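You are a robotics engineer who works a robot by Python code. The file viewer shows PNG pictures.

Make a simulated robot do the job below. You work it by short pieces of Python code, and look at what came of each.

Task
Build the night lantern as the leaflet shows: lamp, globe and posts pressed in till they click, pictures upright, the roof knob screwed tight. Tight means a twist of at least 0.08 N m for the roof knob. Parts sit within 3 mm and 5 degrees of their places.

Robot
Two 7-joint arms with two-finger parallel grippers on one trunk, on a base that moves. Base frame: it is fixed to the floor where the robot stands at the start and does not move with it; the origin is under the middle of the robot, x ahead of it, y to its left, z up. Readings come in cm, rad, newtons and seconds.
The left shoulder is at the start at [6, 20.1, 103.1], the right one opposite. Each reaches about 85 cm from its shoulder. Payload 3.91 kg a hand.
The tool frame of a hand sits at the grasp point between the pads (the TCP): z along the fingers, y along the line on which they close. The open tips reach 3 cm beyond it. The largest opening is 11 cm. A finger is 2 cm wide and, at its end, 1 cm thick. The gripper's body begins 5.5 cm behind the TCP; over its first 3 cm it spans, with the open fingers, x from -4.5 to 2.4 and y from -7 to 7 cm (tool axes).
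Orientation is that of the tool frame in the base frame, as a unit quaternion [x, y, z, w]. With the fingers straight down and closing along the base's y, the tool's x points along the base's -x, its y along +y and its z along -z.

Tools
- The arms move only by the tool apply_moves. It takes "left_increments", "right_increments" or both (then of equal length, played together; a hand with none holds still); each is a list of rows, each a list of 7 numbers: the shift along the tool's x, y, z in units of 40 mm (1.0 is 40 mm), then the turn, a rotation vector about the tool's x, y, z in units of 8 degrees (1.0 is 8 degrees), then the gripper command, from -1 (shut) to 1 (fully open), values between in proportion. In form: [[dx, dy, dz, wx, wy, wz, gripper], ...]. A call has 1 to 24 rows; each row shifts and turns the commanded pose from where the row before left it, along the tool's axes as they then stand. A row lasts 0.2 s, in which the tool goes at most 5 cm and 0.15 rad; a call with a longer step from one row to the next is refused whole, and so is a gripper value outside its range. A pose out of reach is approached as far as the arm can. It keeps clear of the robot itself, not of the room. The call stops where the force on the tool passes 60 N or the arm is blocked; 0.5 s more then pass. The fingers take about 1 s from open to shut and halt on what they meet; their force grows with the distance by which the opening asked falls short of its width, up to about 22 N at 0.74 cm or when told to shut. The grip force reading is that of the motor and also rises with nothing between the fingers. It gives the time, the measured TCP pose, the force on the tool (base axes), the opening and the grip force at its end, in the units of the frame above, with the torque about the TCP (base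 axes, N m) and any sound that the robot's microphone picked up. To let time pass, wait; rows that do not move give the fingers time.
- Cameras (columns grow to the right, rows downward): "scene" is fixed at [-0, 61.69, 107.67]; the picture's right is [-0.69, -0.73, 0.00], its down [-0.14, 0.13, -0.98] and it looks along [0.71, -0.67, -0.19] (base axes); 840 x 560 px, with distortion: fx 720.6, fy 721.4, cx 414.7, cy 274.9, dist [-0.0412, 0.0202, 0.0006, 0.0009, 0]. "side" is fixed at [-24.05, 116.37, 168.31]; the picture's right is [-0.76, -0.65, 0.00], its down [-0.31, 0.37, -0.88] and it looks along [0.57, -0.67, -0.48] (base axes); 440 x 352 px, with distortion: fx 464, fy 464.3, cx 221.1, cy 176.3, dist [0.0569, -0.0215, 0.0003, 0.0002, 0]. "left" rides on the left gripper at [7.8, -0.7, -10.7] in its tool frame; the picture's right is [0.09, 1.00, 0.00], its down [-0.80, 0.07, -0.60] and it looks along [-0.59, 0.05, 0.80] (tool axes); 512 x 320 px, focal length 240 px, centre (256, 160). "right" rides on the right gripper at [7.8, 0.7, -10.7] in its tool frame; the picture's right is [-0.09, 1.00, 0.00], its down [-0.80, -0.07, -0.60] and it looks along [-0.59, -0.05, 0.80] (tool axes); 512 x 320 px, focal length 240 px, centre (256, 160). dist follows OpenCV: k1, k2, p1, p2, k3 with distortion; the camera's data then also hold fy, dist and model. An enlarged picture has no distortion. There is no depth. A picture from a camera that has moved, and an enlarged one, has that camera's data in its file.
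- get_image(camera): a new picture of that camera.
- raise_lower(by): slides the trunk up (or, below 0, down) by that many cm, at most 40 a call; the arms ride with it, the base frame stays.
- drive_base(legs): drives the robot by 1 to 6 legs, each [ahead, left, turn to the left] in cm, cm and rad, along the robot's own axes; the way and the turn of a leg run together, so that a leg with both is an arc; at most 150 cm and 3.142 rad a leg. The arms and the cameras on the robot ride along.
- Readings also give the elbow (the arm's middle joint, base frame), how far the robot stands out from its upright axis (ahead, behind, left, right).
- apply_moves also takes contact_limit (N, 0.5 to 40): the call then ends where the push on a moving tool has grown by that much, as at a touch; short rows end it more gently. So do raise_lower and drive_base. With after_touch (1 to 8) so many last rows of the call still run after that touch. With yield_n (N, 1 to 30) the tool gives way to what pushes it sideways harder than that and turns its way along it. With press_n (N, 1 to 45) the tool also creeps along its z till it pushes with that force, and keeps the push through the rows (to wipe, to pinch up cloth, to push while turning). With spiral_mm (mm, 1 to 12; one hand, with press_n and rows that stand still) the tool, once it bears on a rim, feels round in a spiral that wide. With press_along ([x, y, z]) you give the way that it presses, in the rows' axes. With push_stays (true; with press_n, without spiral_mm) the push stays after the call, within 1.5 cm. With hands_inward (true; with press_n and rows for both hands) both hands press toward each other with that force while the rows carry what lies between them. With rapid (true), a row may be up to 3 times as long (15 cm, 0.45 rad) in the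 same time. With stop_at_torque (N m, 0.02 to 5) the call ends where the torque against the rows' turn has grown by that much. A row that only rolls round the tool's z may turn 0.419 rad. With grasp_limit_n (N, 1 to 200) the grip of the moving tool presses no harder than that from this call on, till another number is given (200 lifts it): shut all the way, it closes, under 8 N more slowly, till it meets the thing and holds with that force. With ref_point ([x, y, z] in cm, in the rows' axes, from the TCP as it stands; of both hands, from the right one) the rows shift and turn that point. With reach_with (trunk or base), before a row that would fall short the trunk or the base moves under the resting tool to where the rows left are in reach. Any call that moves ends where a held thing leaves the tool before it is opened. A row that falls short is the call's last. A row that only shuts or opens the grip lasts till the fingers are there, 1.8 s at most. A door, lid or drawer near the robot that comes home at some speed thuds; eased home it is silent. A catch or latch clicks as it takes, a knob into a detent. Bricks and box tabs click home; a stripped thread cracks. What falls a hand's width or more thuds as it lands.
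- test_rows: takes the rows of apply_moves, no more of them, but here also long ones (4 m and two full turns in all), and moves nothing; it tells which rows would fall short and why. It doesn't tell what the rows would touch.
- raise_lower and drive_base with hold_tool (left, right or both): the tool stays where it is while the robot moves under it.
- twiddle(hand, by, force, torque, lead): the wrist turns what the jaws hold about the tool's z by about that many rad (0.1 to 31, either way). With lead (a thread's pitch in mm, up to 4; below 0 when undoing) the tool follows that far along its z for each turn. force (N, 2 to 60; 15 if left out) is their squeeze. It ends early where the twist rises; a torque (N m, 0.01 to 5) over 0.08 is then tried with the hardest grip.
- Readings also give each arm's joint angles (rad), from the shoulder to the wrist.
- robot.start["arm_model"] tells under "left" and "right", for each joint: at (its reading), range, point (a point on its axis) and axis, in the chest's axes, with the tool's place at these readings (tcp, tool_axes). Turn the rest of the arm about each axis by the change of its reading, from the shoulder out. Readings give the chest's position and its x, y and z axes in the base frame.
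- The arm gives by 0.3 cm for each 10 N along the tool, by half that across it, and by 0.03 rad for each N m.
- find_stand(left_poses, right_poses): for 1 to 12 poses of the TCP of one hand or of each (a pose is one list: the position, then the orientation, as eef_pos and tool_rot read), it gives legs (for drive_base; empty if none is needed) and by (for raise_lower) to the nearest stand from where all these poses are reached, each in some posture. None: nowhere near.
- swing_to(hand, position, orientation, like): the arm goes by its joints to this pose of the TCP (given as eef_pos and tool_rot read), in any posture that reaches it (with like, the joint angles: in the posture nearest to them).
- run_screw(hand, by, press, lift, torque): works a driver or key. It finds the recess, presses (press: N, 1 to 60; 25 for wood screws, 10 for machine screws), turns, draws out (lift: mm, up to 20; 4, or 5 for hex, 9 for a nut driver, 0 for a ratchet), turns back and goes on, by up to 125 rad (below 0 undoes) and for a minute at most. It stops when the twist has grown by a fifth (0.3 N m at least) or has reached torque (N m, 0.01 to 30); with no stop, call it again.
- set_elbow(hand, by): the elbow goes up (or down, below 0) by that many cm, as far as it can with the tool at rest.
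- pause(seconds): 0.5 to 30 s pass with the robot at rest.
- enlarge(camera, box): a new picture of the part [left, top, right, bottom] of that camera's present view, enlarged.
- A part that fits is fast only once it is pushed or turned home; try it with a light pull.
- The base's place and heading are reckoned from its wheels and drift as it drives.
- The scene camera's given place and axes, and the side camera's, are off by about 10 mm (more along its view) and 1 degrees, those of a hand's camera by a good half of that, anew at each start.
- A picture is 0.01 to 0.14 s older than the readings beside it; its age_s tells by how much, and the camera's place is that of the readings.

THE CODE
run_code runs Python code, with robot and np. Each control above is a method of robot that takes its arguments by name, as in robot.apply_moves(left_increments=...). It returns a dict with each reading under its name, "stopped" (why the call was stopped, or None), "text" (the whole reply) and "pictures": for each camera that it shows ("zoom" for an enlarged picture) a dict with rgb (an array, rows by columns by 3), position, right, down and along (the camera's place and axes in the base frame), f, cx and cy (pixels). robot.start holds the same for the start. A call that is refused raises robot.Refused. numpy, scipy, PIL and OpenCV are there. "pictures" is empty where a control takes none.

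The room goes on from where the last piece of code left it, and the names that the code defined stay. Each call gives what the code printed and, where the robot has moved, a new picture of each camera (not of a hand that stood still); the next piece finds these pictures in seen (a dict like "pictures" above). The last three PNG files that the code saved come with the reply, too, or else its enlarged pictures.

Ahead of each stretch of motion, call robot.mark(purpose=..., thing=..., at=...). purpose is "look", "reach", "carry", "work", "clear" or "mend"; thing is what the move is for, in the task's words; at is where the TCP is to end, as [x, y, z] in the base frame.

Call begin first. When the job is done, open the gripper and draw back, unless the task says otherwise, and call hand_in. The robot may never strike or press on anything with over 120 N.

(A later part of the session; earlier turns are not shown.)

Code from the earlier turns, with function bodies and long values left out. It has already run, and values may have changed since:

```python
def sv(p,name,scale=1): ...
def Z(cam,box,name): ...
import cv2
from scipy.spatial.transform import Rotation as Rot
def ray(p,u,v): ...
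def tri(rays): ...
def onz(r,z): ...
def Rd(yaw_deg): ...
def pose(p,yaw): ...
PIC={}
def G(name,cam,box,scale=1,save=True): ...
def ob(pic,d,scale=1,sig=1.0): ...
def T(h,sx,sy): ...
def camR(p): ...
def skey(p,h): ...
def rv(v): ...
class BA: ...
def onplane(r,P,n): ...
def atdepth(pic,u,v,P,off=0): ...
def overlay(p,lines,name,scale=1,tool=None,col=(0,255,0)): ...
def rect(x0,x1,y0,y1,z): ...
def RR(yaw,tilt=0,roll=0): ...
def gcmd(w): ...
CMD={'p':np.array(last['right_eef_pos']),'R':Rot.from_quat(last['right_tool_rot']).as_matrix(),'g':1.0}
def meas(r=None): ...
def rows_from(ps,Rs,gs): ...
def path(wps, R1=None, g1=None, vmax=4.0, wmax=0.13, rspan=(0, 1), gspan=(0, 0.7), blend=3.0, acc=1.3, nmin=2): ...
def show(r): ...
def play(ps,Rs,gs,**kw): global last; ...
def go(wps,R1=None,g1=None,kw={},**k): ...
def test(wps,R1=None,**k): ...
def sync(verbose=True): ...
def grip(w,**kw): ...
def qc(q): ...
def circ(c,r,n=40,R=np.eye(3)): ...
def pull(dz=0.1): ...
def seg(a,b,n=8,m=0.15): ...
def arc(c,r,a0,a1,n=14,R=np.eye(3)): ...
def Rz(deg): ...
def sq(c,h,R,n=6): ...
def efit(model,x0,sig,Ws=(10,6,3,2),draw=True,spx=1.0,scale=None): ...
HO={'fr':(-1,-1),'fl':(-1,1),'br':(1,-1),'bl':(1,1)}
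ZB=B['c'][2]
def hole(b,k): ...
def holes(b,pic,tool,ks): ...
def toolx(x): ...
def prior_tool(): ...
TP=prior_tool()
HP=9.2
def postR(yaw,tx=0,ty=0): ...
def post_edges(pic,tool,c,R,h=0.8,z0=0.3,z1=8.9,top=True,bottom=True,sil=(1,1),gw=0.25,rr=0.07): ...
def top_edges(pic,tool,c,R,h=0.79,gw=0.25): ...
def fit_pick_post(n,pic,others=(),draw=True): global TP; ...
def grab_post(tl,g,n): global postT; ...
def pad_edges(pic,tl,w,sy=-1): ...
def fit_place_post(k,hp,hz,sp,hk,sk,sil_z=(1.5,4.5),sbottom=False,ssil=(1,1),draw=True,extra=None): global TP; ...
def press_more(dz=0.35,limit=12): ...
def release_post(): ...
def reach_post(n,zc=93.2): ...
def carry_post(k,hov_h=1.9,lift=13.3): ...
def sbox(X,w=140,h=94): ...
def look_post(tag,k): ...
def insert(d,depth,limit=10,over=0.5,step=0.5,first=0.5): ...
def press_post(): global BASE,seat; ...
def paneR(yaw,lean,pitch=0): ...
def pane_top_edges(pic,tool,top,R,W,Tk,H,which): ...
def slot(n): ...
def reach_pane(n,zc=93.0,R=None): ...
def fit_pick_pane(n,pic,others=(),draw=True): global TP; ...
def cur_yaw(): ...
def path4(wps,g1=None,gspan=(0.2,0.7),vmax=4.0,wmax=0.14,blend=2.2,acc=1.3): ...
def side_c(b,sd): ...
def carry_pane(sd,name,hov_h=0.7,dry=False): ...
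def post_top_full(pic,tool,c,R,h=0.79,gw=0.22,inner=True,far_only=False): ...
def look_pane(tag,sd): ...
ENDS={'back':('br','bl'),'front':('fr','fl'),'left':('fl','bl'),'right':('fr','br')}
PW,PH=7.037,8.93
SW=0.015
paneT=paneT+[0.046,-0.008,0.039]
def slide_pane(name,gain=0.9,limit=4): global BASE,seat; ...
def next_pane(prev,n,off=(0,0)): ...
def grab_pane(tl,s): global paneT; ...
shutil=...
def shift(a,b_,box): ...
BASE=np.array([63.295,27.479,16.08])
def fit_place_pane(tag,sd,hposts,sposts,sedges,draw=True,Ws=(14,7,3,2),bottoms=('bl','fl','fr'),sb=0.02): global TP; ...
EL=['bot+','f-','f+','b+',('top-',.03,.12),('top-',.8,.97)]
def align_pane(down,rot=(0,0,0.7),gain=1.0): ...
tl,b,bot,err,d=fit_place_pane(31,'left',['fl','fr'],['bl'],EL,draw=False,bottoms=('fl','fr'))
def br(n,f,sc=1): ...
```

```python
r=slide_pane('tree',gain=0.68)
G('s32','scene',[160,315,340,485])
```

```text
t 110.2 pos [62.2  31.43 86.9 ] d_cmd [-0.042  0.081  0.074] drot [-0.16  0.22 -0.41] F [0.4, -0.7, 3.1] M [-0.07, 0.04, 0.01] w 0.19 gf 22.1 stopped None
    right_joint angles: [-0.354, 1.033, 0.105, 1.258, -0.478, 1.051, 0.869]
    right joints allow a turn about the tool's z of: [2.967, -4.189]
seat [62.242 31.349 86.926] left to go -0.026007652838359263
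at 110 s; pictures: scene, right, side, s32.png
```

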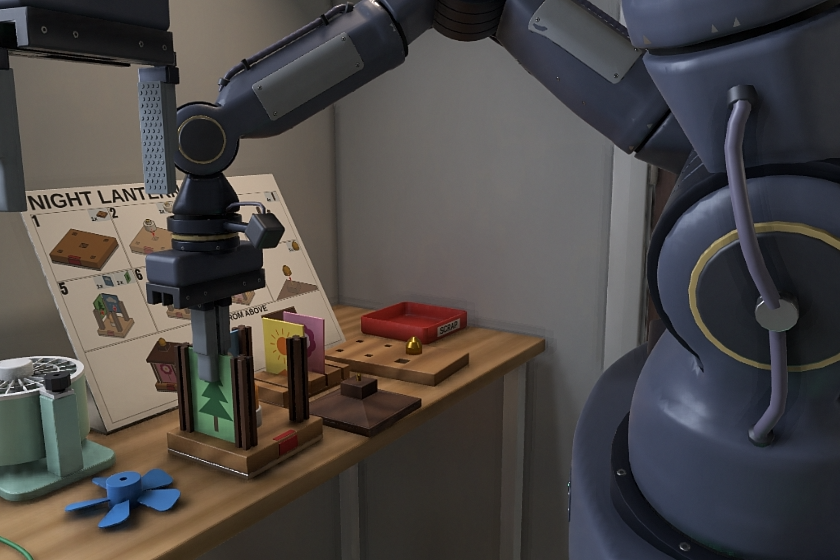

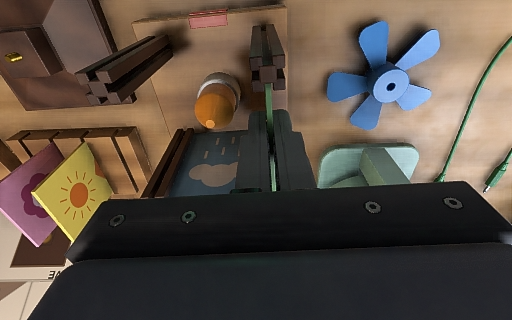

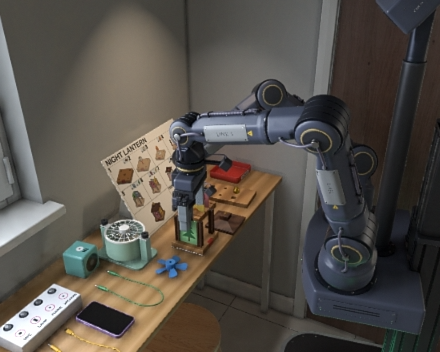

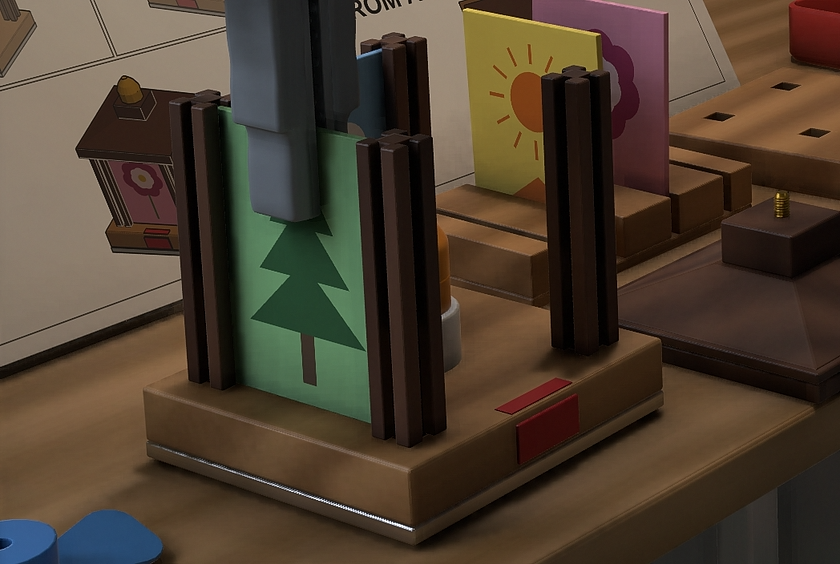

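```python
next_pane('tree','pink')
G('r33a','right',[170,40,370,190],2,save=False)
tl,s=fit_pick_pane('pink','r33a',('yellow',))
```

```text
t 111.0 pos [62.19 31.3  86.76] d_cmd [-0.052 -0.049 -0.066] drot [-0.27  0.2  -0.18] F [-0.2, 0.3, 0.0] M [0.04, 0.02, 0.02] w 2.03 gf 0.1 stopped None
    right_mean force: [0.23, 0.34, 0.8]
    right_joint angles: [-0.354, 1.038, 0.105, 1.255, -0.48, 1.054, 0.864]
    right joints allow a turn about the tool's z of: [2.967, -4.189]
t 113.7 pos [75.26 11.84 84.78] d_cmd [-0.305 -0.14  -0.12 ] drot [-0.14  0.23 -0.17] F [0.4, -0.9, -0.2] M [-0.02, 0.02, -0.01] w 2.03 gf 0.1 stopped None
    right_joint angles: [0.056, 0.888, 0.051, 1.314, -0.476, 0.984, 0.461]
    right joints allow a turn about the tool's z of: [3.316, -3.84]
fit: n 98 med|e| 0.4 frac<1 0.95
[-0.153 -0.023  0.    -0.     0.     0.   ] [0.013 0.01  0.032 0.002 0.002 0.002] tool [75.26  11.887 84.84 ] cmd [75.565 11.98  84.9  ] slot-tool (tool axes) [-0.304  0.038  8.51 ] rot err [-0.113 -0.126  0.054]
at 114 s; pictures: scene, right, side, fit_r33a.png
```

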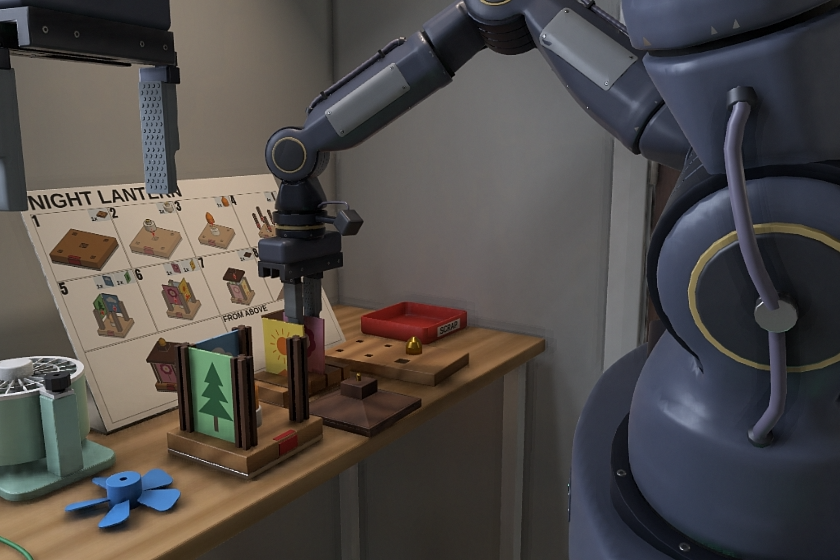

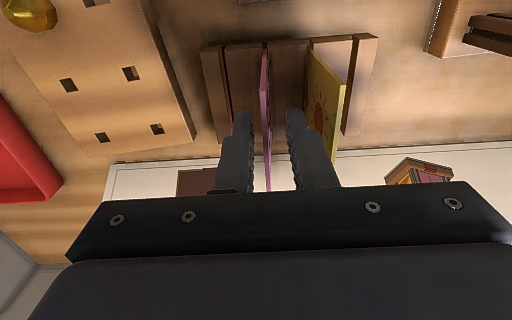

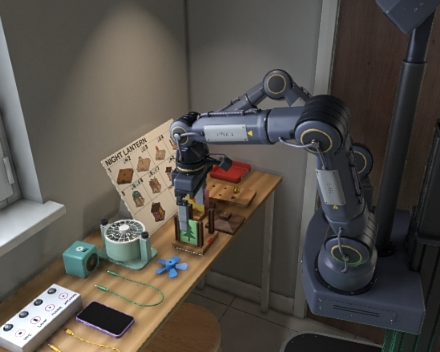

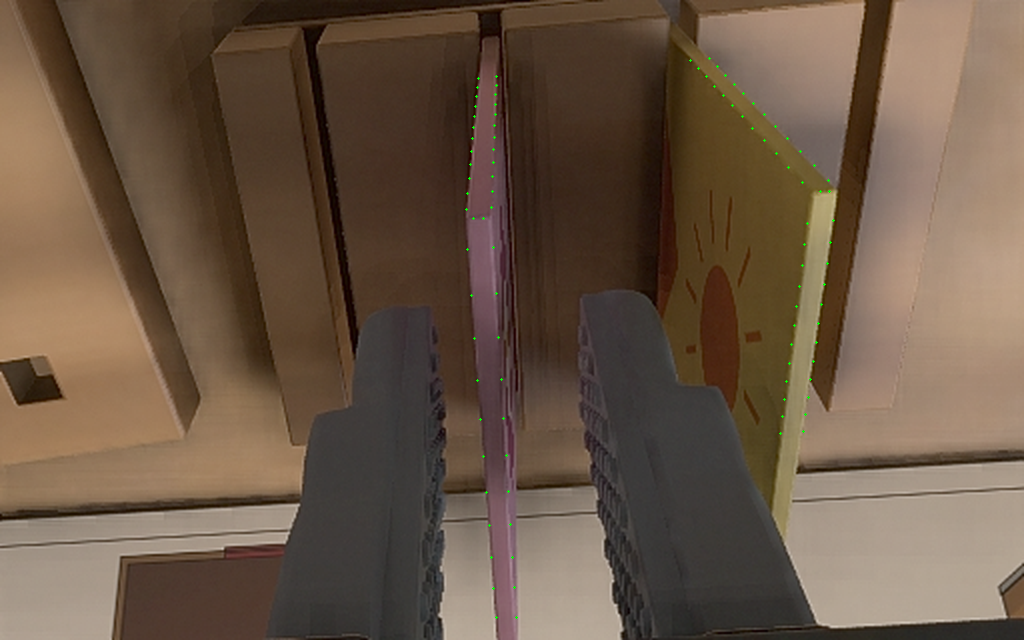

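```python
EF=['bot+','f+','b-','b+',('top-',.03,.25),('top-',.8,.97)]
r=grab_pane(tl,s)
if r['right_gripper_width']<0.5:
    carry_pane('front','flower',hov_h=0.5)
    look_pane(34,'front')
    tl,b,bot,err,d=fit_place_pane(34,'front',['fr','br','bl'],['fr','fl'],EF,draw=True,bottoms=('fl','fr'))
    shutil.copy('fit_r34b.png','a.png');shutil.copy('fit_s34b.png','b.png');shutil.copy('fit_r34a.png','c.png')
```

```text
t 114.6 pos [75.7  11.99 84.77] d_cmd [ 0.135  0.01  -0.07 ] drot [-0.23  0.13 -0.13] F [-0.4, -0.2, -0.2] M [-0.01, 0.03, -0.02] w 0.25 gf 22.0 stopped None
    right_joint angles: [0.056, 0.897, 0.051, 1.295, -0.475, 0.993, 0.456]
    right joints allow a turn about the tool's z of: [3.316, -3.665]
19 every row is in reach
t 118.8 pos [59.82 26.55 96.97] d_cmd [0.338 0.177 0.286] drot [-0.18  0.52 -0.01] F [0.4, 0.5, 0.7] M [0.02, -0.01, -0.01] w 0.22 gf 21.5 stopped None
    right_joint angles: [-0.18, 0.792, 0.44, 1.41, -0.634, 1.262, -0.593]
    right joints allow a turn about the tool's z of: [4.712, -2.618]
fit: n 428 med|e| 0.24 frac<1 0.99
x [ 0.22   0.127  0.004  0.001 -0.001 -0.001 63.317 27.463 16.025  0.033 -0.011 -0.035  0.001  0.003 -0.001  0.001 -0.022 -0.061] 
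sd [0.026 0.023 0.038 0.002 0.002 0.002 0.012 0.008 0.047 0.022 0.01  0.039 0.001 0.002 0.002 0.013 0.011 0.007]
tool [59.871 26.588 96.83 ] cmd [59.482 26.373 96.684] base [63.317 27.463 16.025] W,H 7.038399273613684 8.90780053482823 
need [-0.3   -0.192] (along,across) [-0.101  0.341] gap 0.7045922173992416 rot err deg (lean,pitch,yaw) [ 0.614 -0.137  0.093]
at 119 s; pictures: scene, right, side, a.png, b.png, c.png
```

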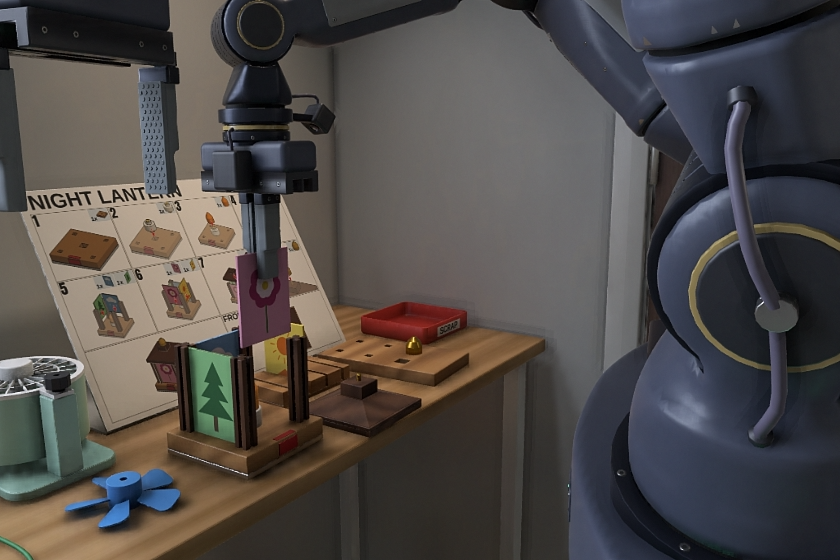

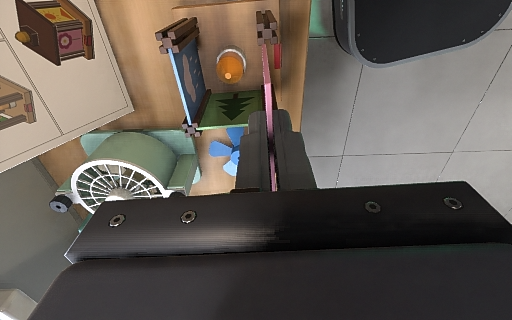

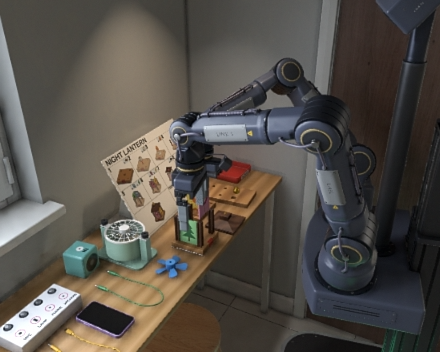

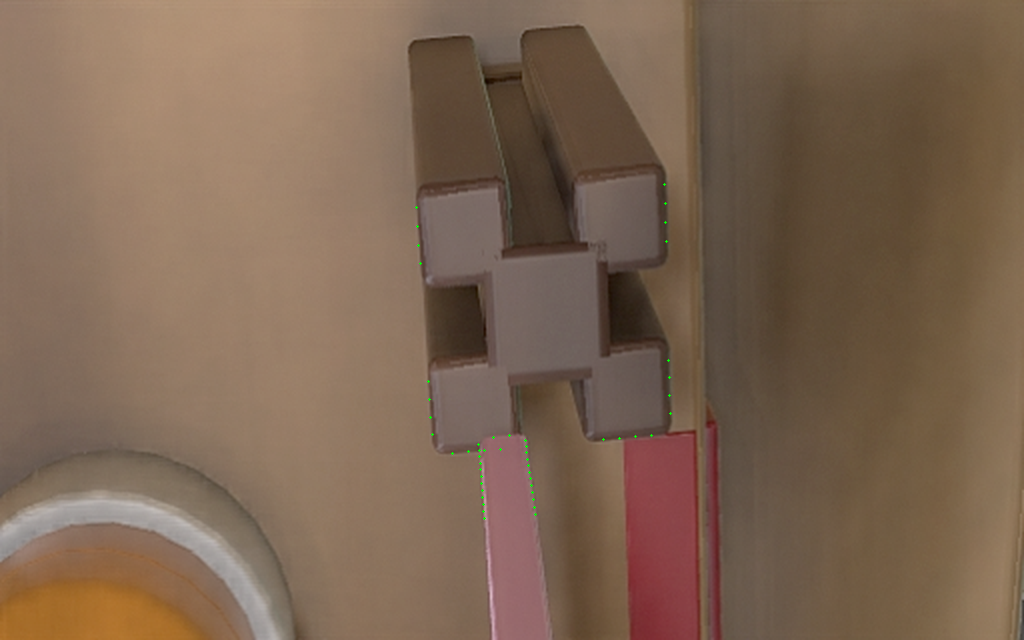

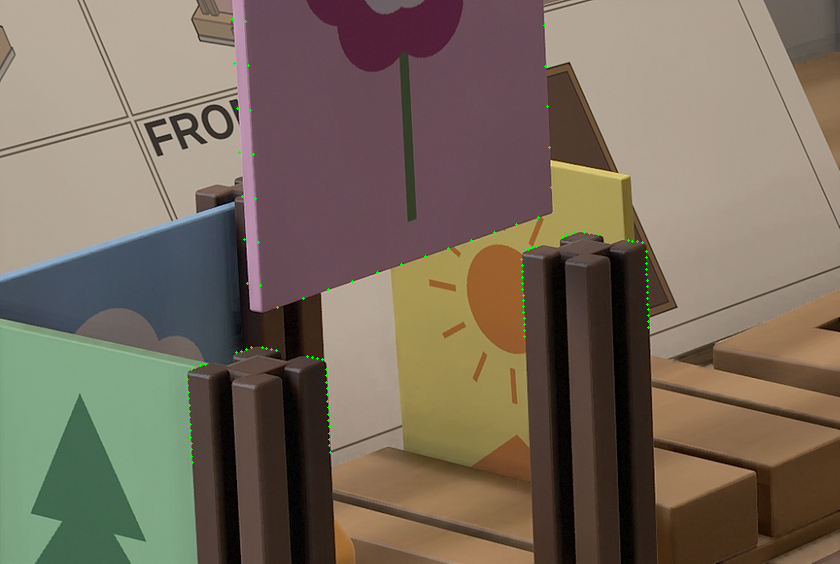

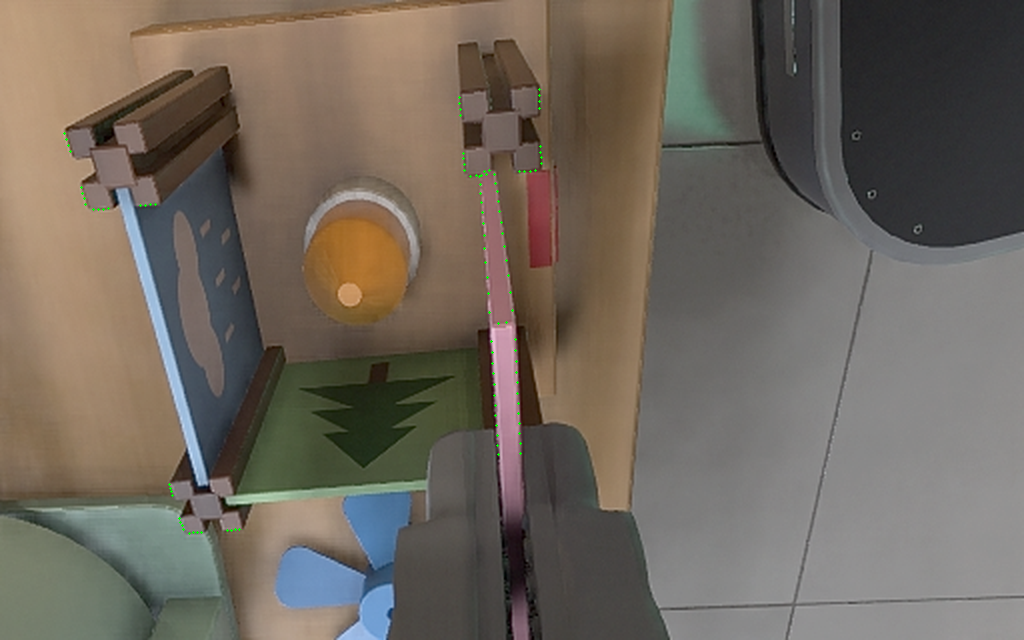

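```python
BASE=b.copy()
align_pane(bot[2]-ZB-HP-0.2,rot=(0.6,0.6,0),gain=0.88)
look_pane(35,'front')
tl,b,bot,err,d=fit_place_pane(35,'front',['fr','br','bl'],['fr','fl'],EF,draw=False,bottoms=('fl','fr'))
br('r35b','a.png',2);br('s35b','b.png')
```

```text
t 119.5 pos [59.54 26.3  96.35] d_cmd [-0.006 -0.116  0.024] drot [-0.29  0.39 -0.17] F [-0.3, -0.3, 0.1] M [-0.02, 0.0, -0.01] w 0.22 gf 21.9 stopped None
    right_joint angles: [-0.182, 0.785, 0.435, 1.443, -0.646, 1.234, -0.576]
    right joints allow a turn about the tool's z of: [4.712, -2.618]
fit: n 427 med|e| 0.24 frac<1 0.97
x [ 0.024 -0.014 -0.044  0.001 -0.001 -0.    63.327 27.454 15.98   0.048 -0.009  0.015  0.001  0.    -0.    -0.001 -0.039 -0.065] 
sd [0.025 0.024 0.038 0.002 0.002 0.002 0.012 0.008 0.047 0.025 0.01  0.04  0.001 0.003 0.002 0.013 0.012 0.007]
tool [59.567 26.344 96.294] cmd [59.546 26.416 96.326] base [63.327 27.454 15.98 ] W,H 7.03581781775683 8.891325285876485 
need [-0.065  0.053] (along,across) [0.069 0.048] gap 0.13370892643482435 rot err deg (lean,pitch,yaw) [ 0.148 -0.066  0.089]
at 120 s; pictures: scene, right, side, a.png, b.png
```

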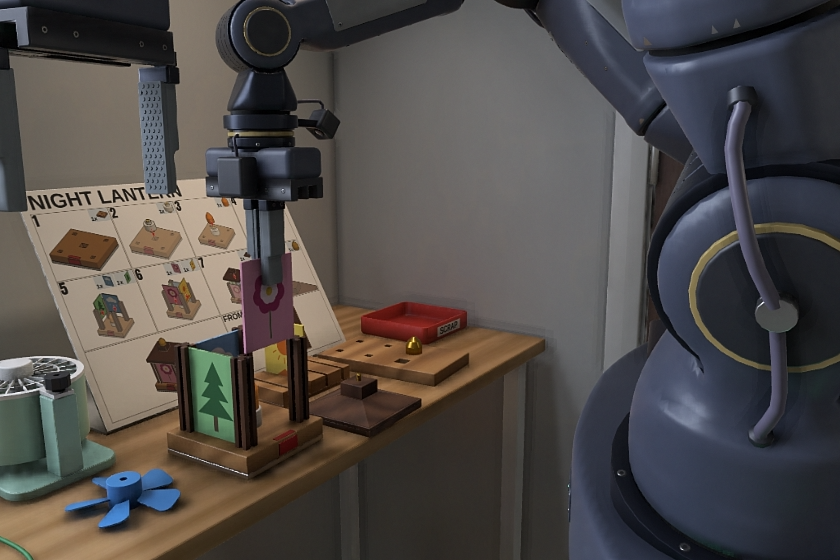

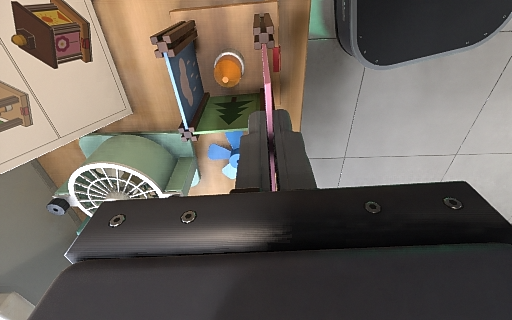

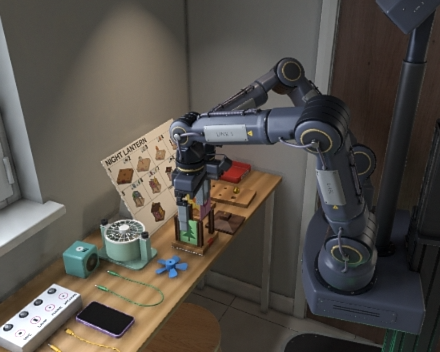

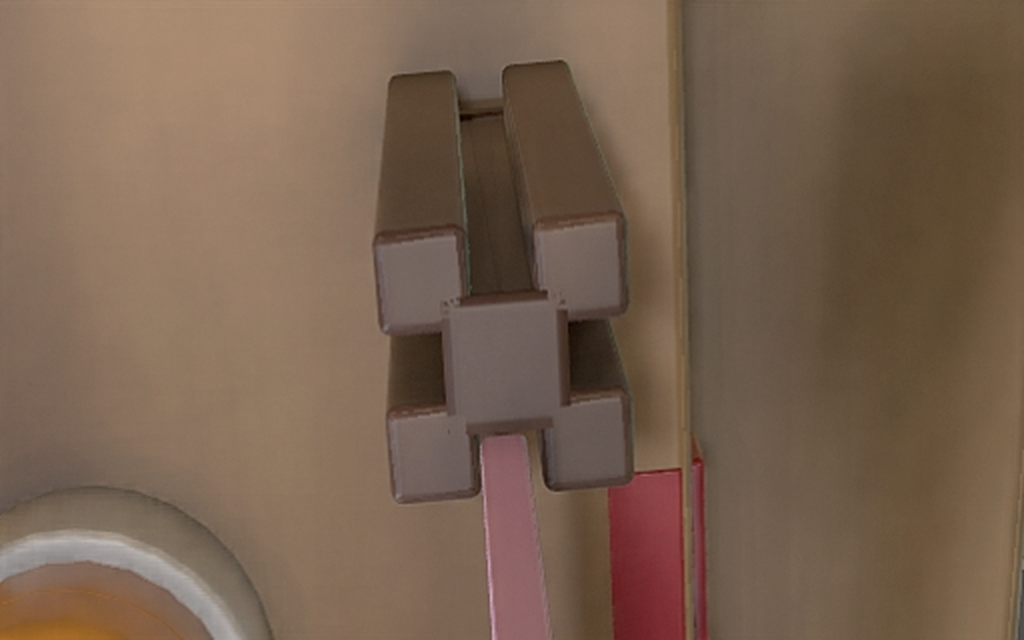

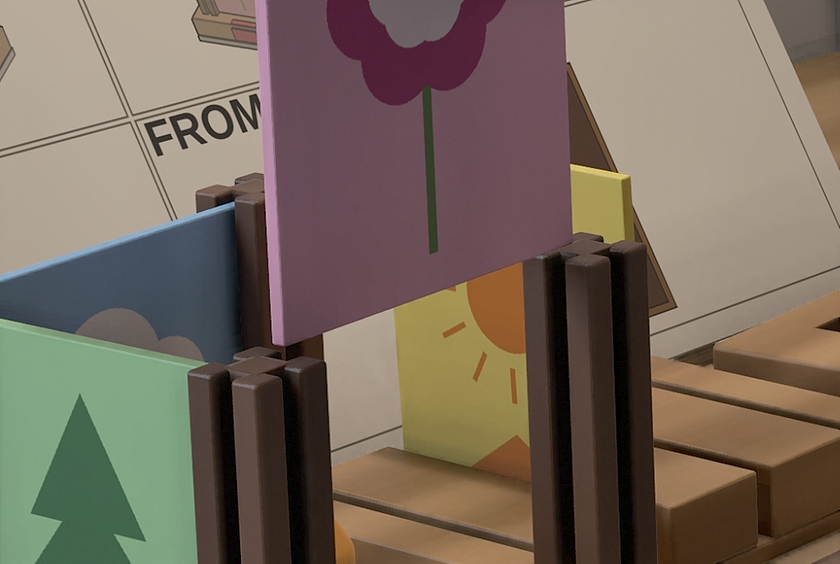

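```python
r=slide_pane('flower',gain=0.8)
G('s36','scene',[160,315,340,485])
```

```text
t 124.7 pos [59.35 26.36 86.92] d_cmd [-0.165 -0.026  0.06 ] drot [-0.27  0.23 -0.17] F [-0.6, -0.4, 3.1] M [0.0, -0.03, -0.04] w 0.22 gf 22.3 stopped None
    right_joint angles: [-0.147, 0.929, 0.379, 1.525, -0.75, 1.025, -0.503]
    right joints allow a turn about the tool's z of: [4.712, -2.618]
seat [59.515 26.386 86.96 ] left to go -0.039916467582784776
at 125 s; pictures: scene, right, side, s36.png
```

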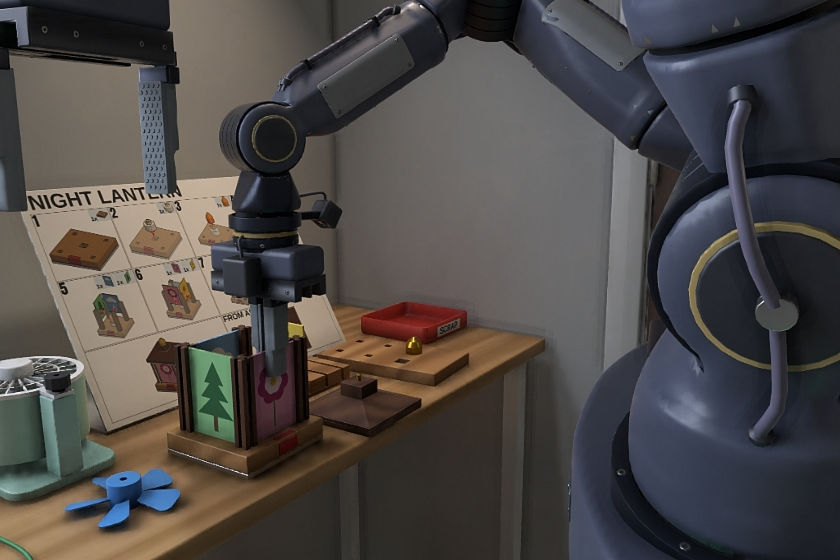

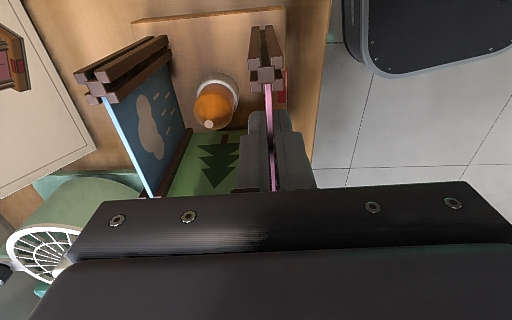

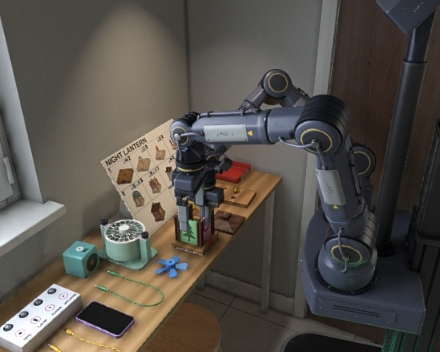

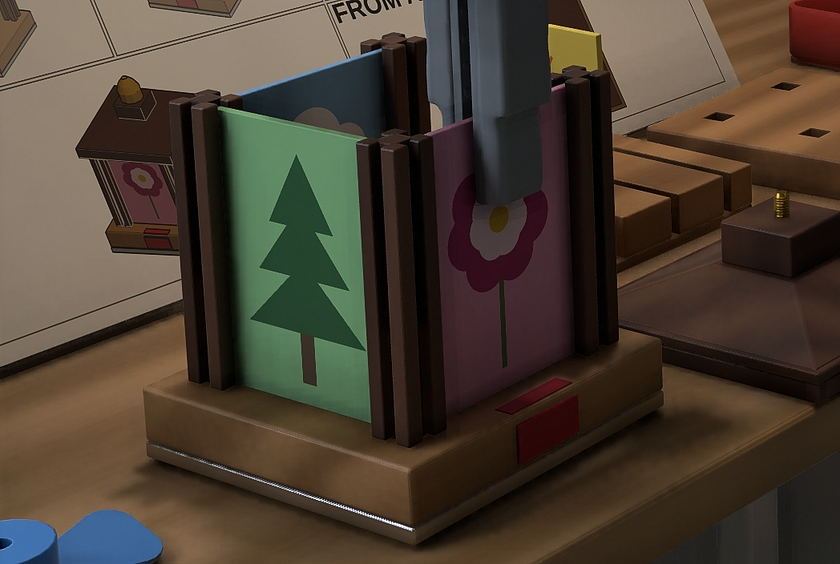

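```python
next_pane('flower','yellow',off=(0.25,0.1))
G('r37a','right',[170,40,370,190],2,save=False)
tl,s=fit_pick_pane('yellow','r37a')
```

```text
t 125.5 pos [59.35 26.43 86.91] d_cmd [-0.165  0.044  0.05 ] drot [-0.29  0.39 -0.17] F [0.4, 0.7, 0.7] M [0.02, 0.01, 0.03] w 2.01 gf 0.1 stopped None
    right_mean force: [0.01, -0.18, 1.49]
    right_joint angles: [-0.147, 0.93, 0.379, 1.525, -0.75, 1.025, -0.503]
    right joints allow a turn about the tool's z of: [4.712, -2.618]
t 129.5 pos [74.73 15.05 84.84] d_cmd [-0.308 -0.191 -0.06 ] drot [ 0.02  0.23 -0.17] F [0.7, -0.2, -0.2] M [0.02, 0.04, -0.03] w 2.01 gf 0.1 stopped None
    right_joint angles: [-0.009, 0.937, 0.035, 1.258, -0.456, 1.009, 0.496]
    right joints allow a turn about the tool's z of: [3.316, -3.84]
fit: n 50 med|e| 0.18 frac<1 0.9
[ 0.004 -0.092  0.003  0.    -0.     0.001] [0.033 0.015 0.078 0.002 0.002 0.002] tool [74.888 15.054 84.873] cmd [75.038 15.241 84.9  ] slot-tool (tool axes) [0.072 0.142 8.541] rot err [-0.225 -0.028  0.063]
at 129 s; pictures: scene, right, side, fit_r37a.png
```

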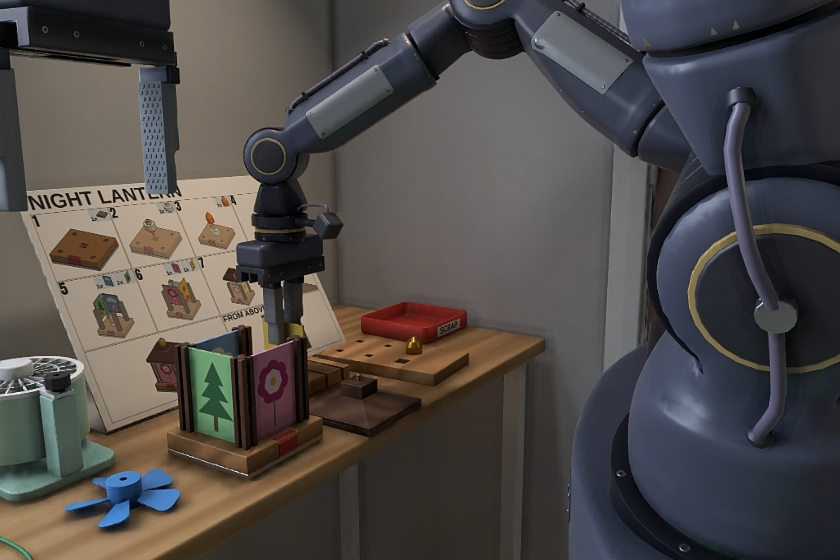

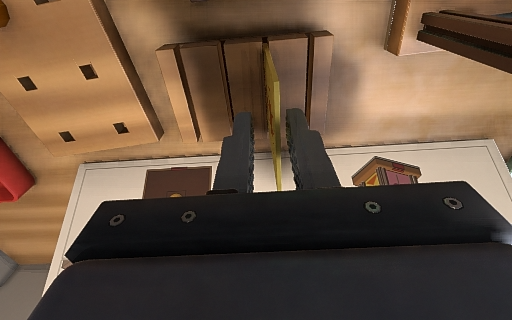

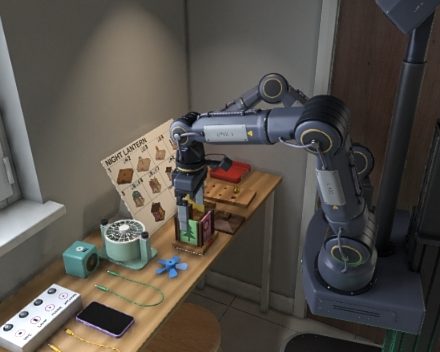

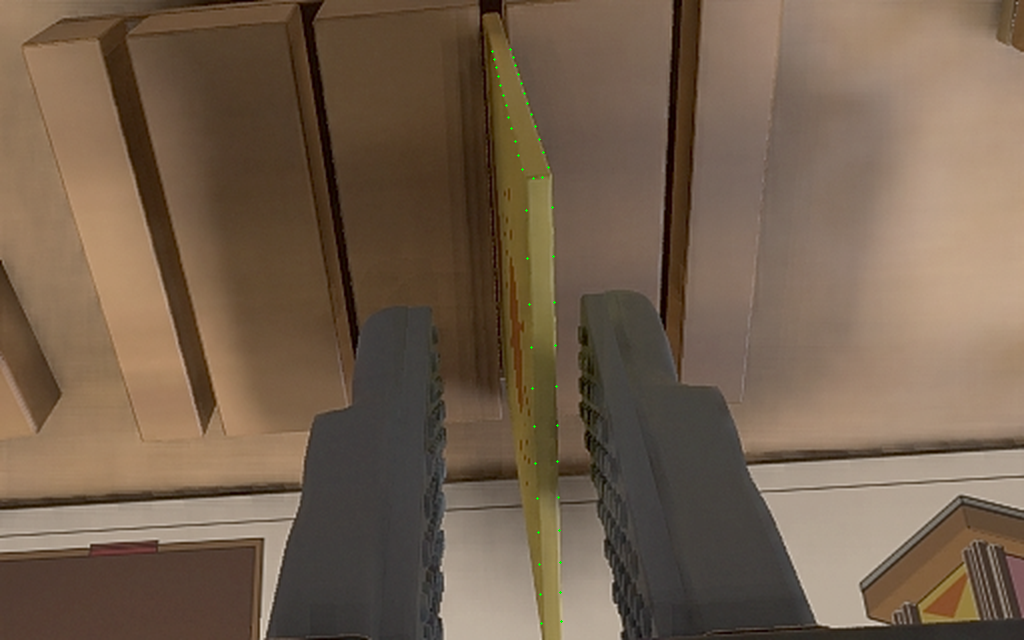

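```python
r=grab_pane(tl,s)
if r['right_gripper_width']<0.5:
    carry_pane('right','sun',hov_h=0.5)
    look_pane(38,'right')
    tl,b,bot,err,d=fit_place_pane(38,'right',['fr','fl','bl'],['fr','br'],EL,draw=True,bottoms=('fl',))
    shutil.copy('fit_r38b.png','a.png');shutil.copy('fit_s38b.png','b.png');shutil.copy('fit_r38a.png','c.png')
```

```text
t 130.1 pos [75.01 15.15 84.76] d_cmd [ 0.222  0.009 -0.113] drot [-0.29  0.31 -0.12] F [0.5, -0.1, -0.1] M [-0.01, -0.02, -0.03] w 0.28 gf 21.8 stopped None
    right_joint angles: [-0.012, 0.939, 0.035, 1.255, -0.454, 1.011, 0.499]
    right joints allow a turn about the tool's z of: [3.316, -3.84]
10 every row is in reach
t 132.5 pos [64.52 23.94 96.64] d_cmd [ 0.097  0.316 -0.076] drot [-0.09  0.45 -0.15] F [0.8, -0.7, -0.8] M [-0.02, 0.04, 0.01] w 0.23 gf 22.5 stopped None
    right_joint angles: [-0.286, 0.756, 0.108, 1.356, -0.429, 1.201, 0.733]
    right joints allow a turn about the tool's z of: [3.142, -4.014]
fit: n 371 med|e| 0.25 frac<1 0.97
x [-0.021  0.059 -0.025  0.002 -0.001 -0.    63.33  27.46  16.062  0.073 -0.005 -0.128  0.001  0.003 -0.    -0.003  0.001 -0.072] 
sd [0.028 0.021 0.039 0.002 0.002 0.002 0.013 0.008 0.041 0.023 0.01  0.039 0.001 0.002 0.002 0.013 0.013 0.007]
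tool [64.451 23.841 96.653] cmd [64.423 23.624 96.716] base [63.33  27.46  16.062] W,H 7.034369395437937 8.930948952094045 
need [ 0.103 -0.181] (along,across) [ 0.049 -0.202] gap 0.5647080111501204 rot err deg (lean,pitch,yaw) [ 0.074  0.326 -0.112]
at 133 s; pictures: scene, right, side, a.png, b.png, c.png
```

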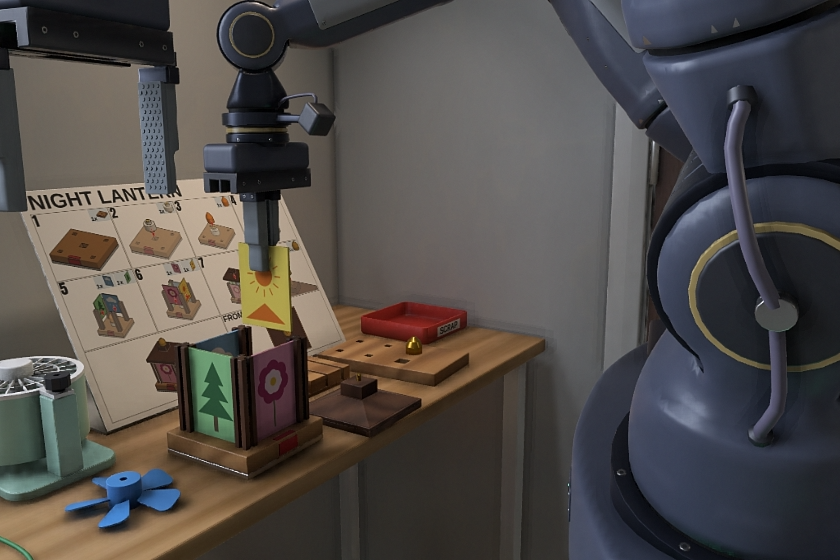

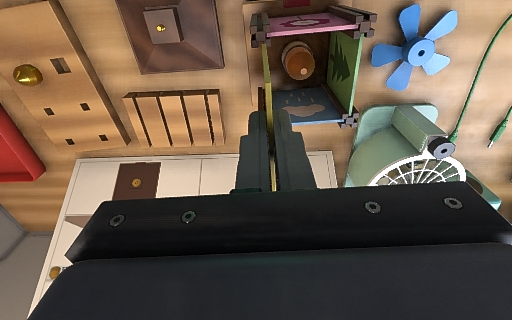

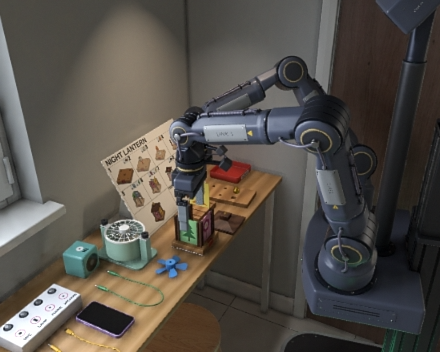

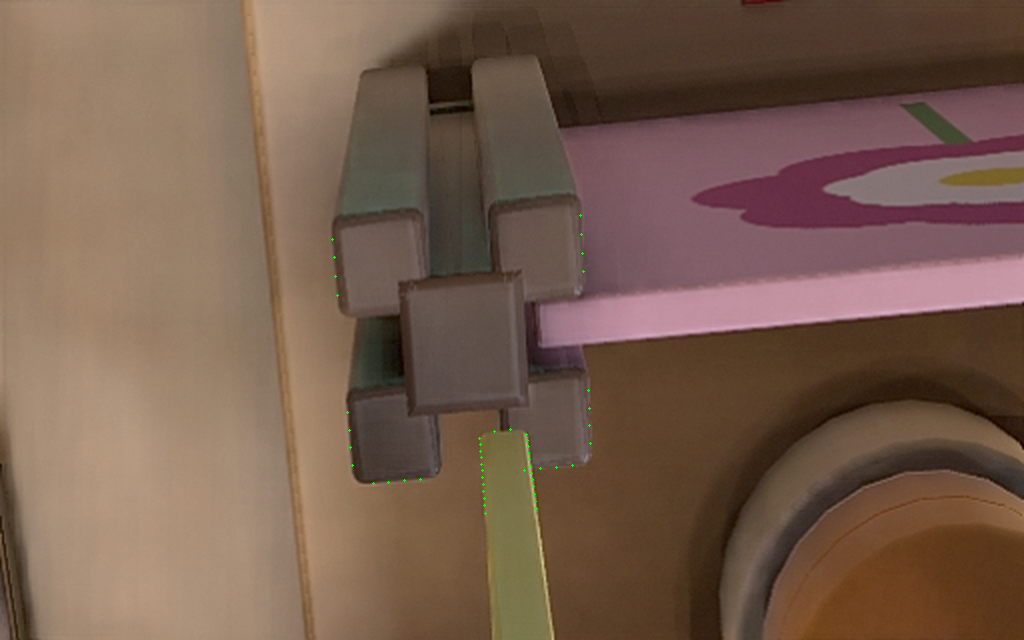

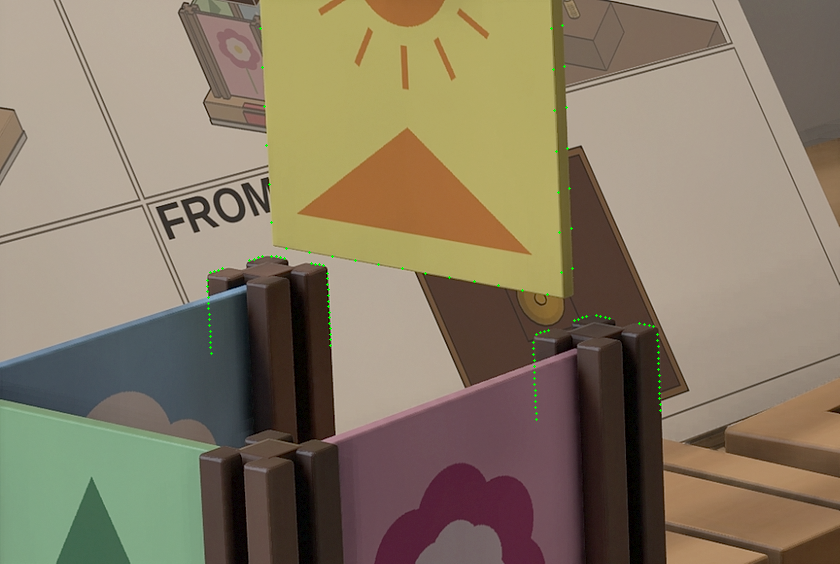

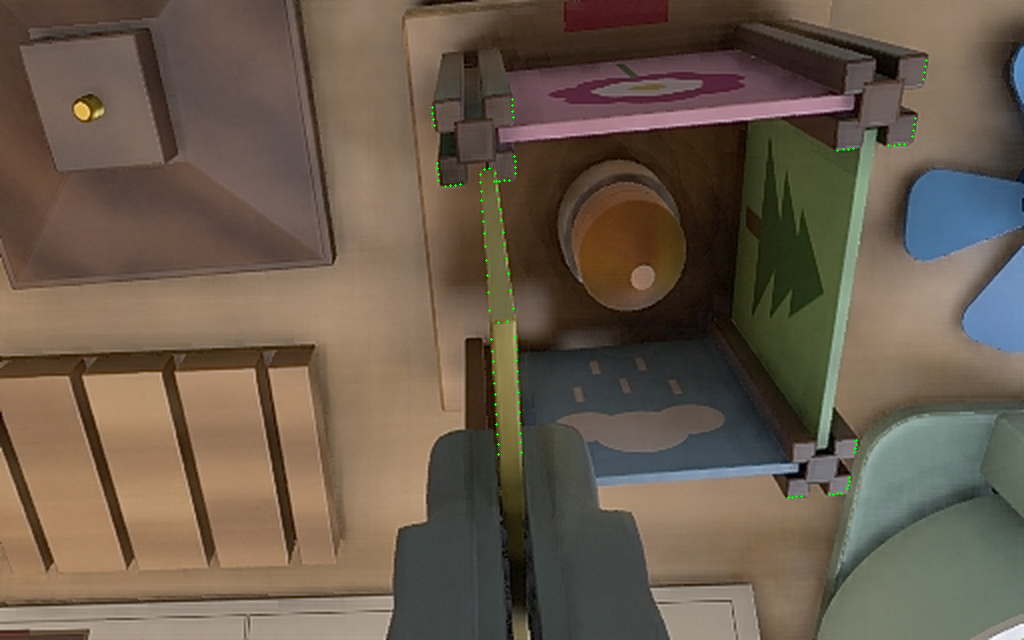

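```python
BASE=b.copy()
align_pane(bot[2]-ZB-HP-0.18,rot=(0,0,0),gain=0.8)
look_pane(39,'right')
tl,b,bot,err,d=fit_place_pane(39,'right',['fr','fl','bl'],['fr','br'],EL,draw=False,bottoms=('fl',))
br('r39b','a.png',2);br('s39b','b.png')
```

```text
t 133.2 pos [64.47 23.87 96.38] d_cmd [-0.064  0.173  0.111] drot [-0.09  0.45 -0.15] F [0.3, 0.7, -0.6] M [0.04, -0.03, 0.0] w 0.23 gf 22.1 stopped None
    right_joint angles: [-0.283, 0.761, 0.105, 1.36, -0.431, 1.19, 0.731]
    right joints allow a turn about the tool's z of: [3.142, -4.014]
fit: n 375 med|e| 0.26 frac<1 0.88
x [ 0.076 -0.021 -0.085  0.001 -0.002 -0.    63.325 27.463 16.084  0.081 -0.004 -0.141  0.001  0.002 -0.    -0.002  0.003 -0.124] 
sd [0.028 0.021 0.041 0.002 0.002 0.002 0.013 0.008 0.041 0.024 0.01  0.041 0.001 0.003 0.002 0.013 0.013 0.012]
tool [64.578 23.762 96.24 ] cmd [64.534 23.697 96.269] base [63.325 27.463 16.084] W,H 7.035487157652249 8.932808318141724 
need [-0.034 -0.091] (along,across) [-0.058 -0.079] gap 0.162067312572308 rot err deg (lean,pitch,yaw) [ 0.018  0.246 -0.135]
at 133 s; pictures: scene, right, side, a.png, b.png
```

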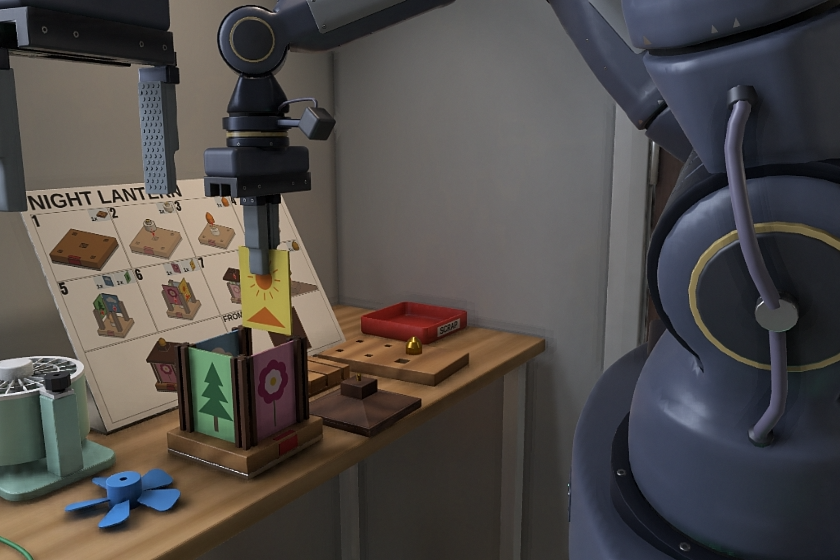

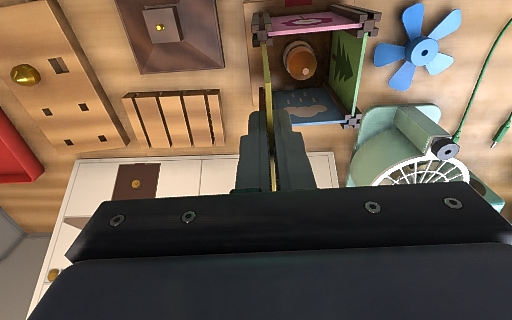

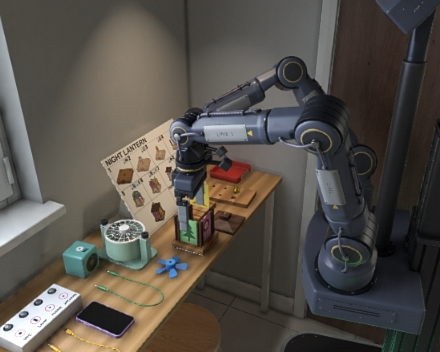

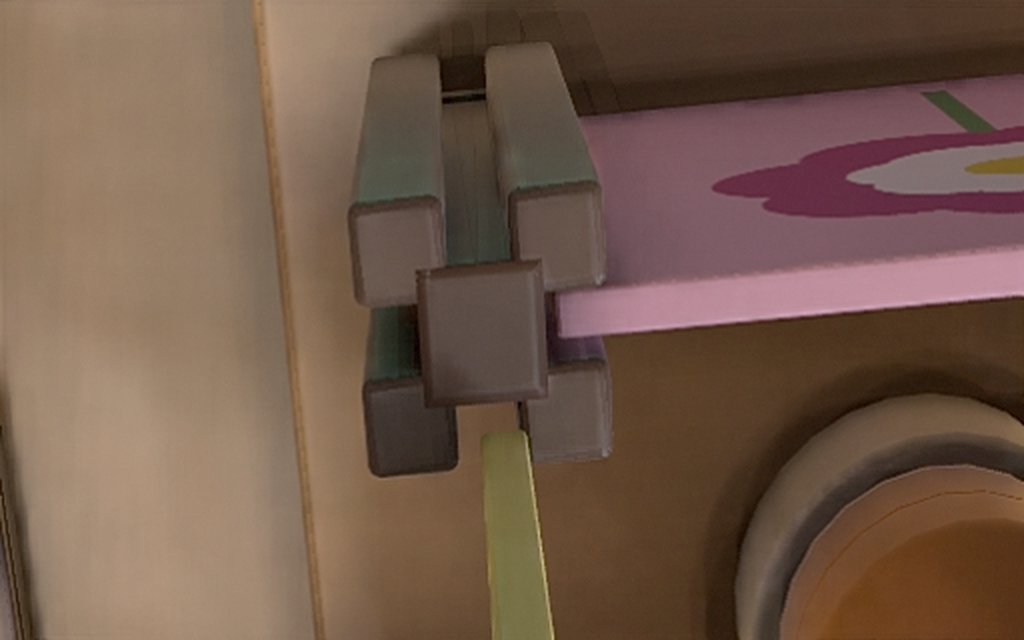

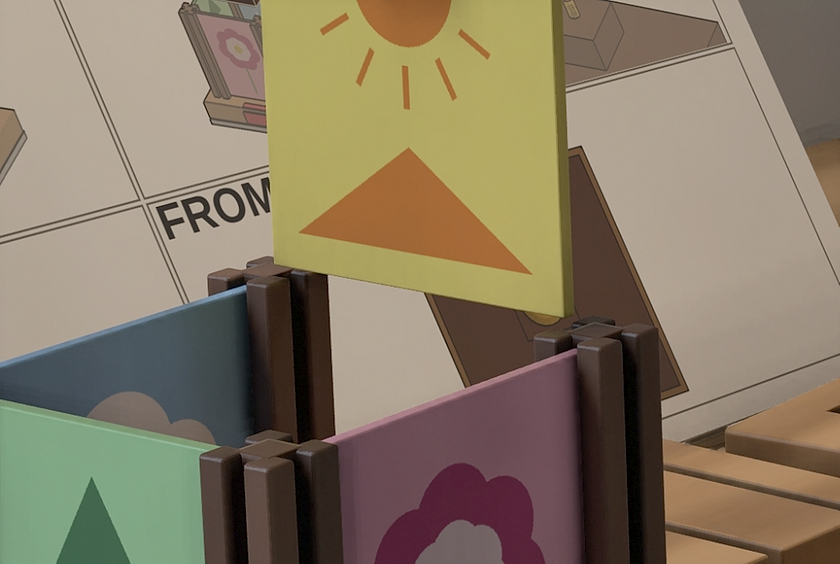

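```python
r=slide_pane('sun',gain=1.0)
G('s40','scene',[160,315,340,485])
```

```text
t 138.4 pos [64.61 23.57 86.99] d_cmd [ 0.066 -0.101  0.212] drot [ 0.02  0.47 -0.15] F [-1.9, 2.6, 1.9] M [0.03, 0.02, 0.06] w 0.23 gf 22.2 stopped None
    right_joint angles: [-0.243, 0.894, 0.061, 1.443, -0.468, 0.963, 0.754]
    right joints allow a turn about the tool's z of: [3.142, -4.189]
seat [64.544 23.671 86.878] left to go 0.11221599976451557
at 138 s; pictures: scene, right, side, s40.png
```

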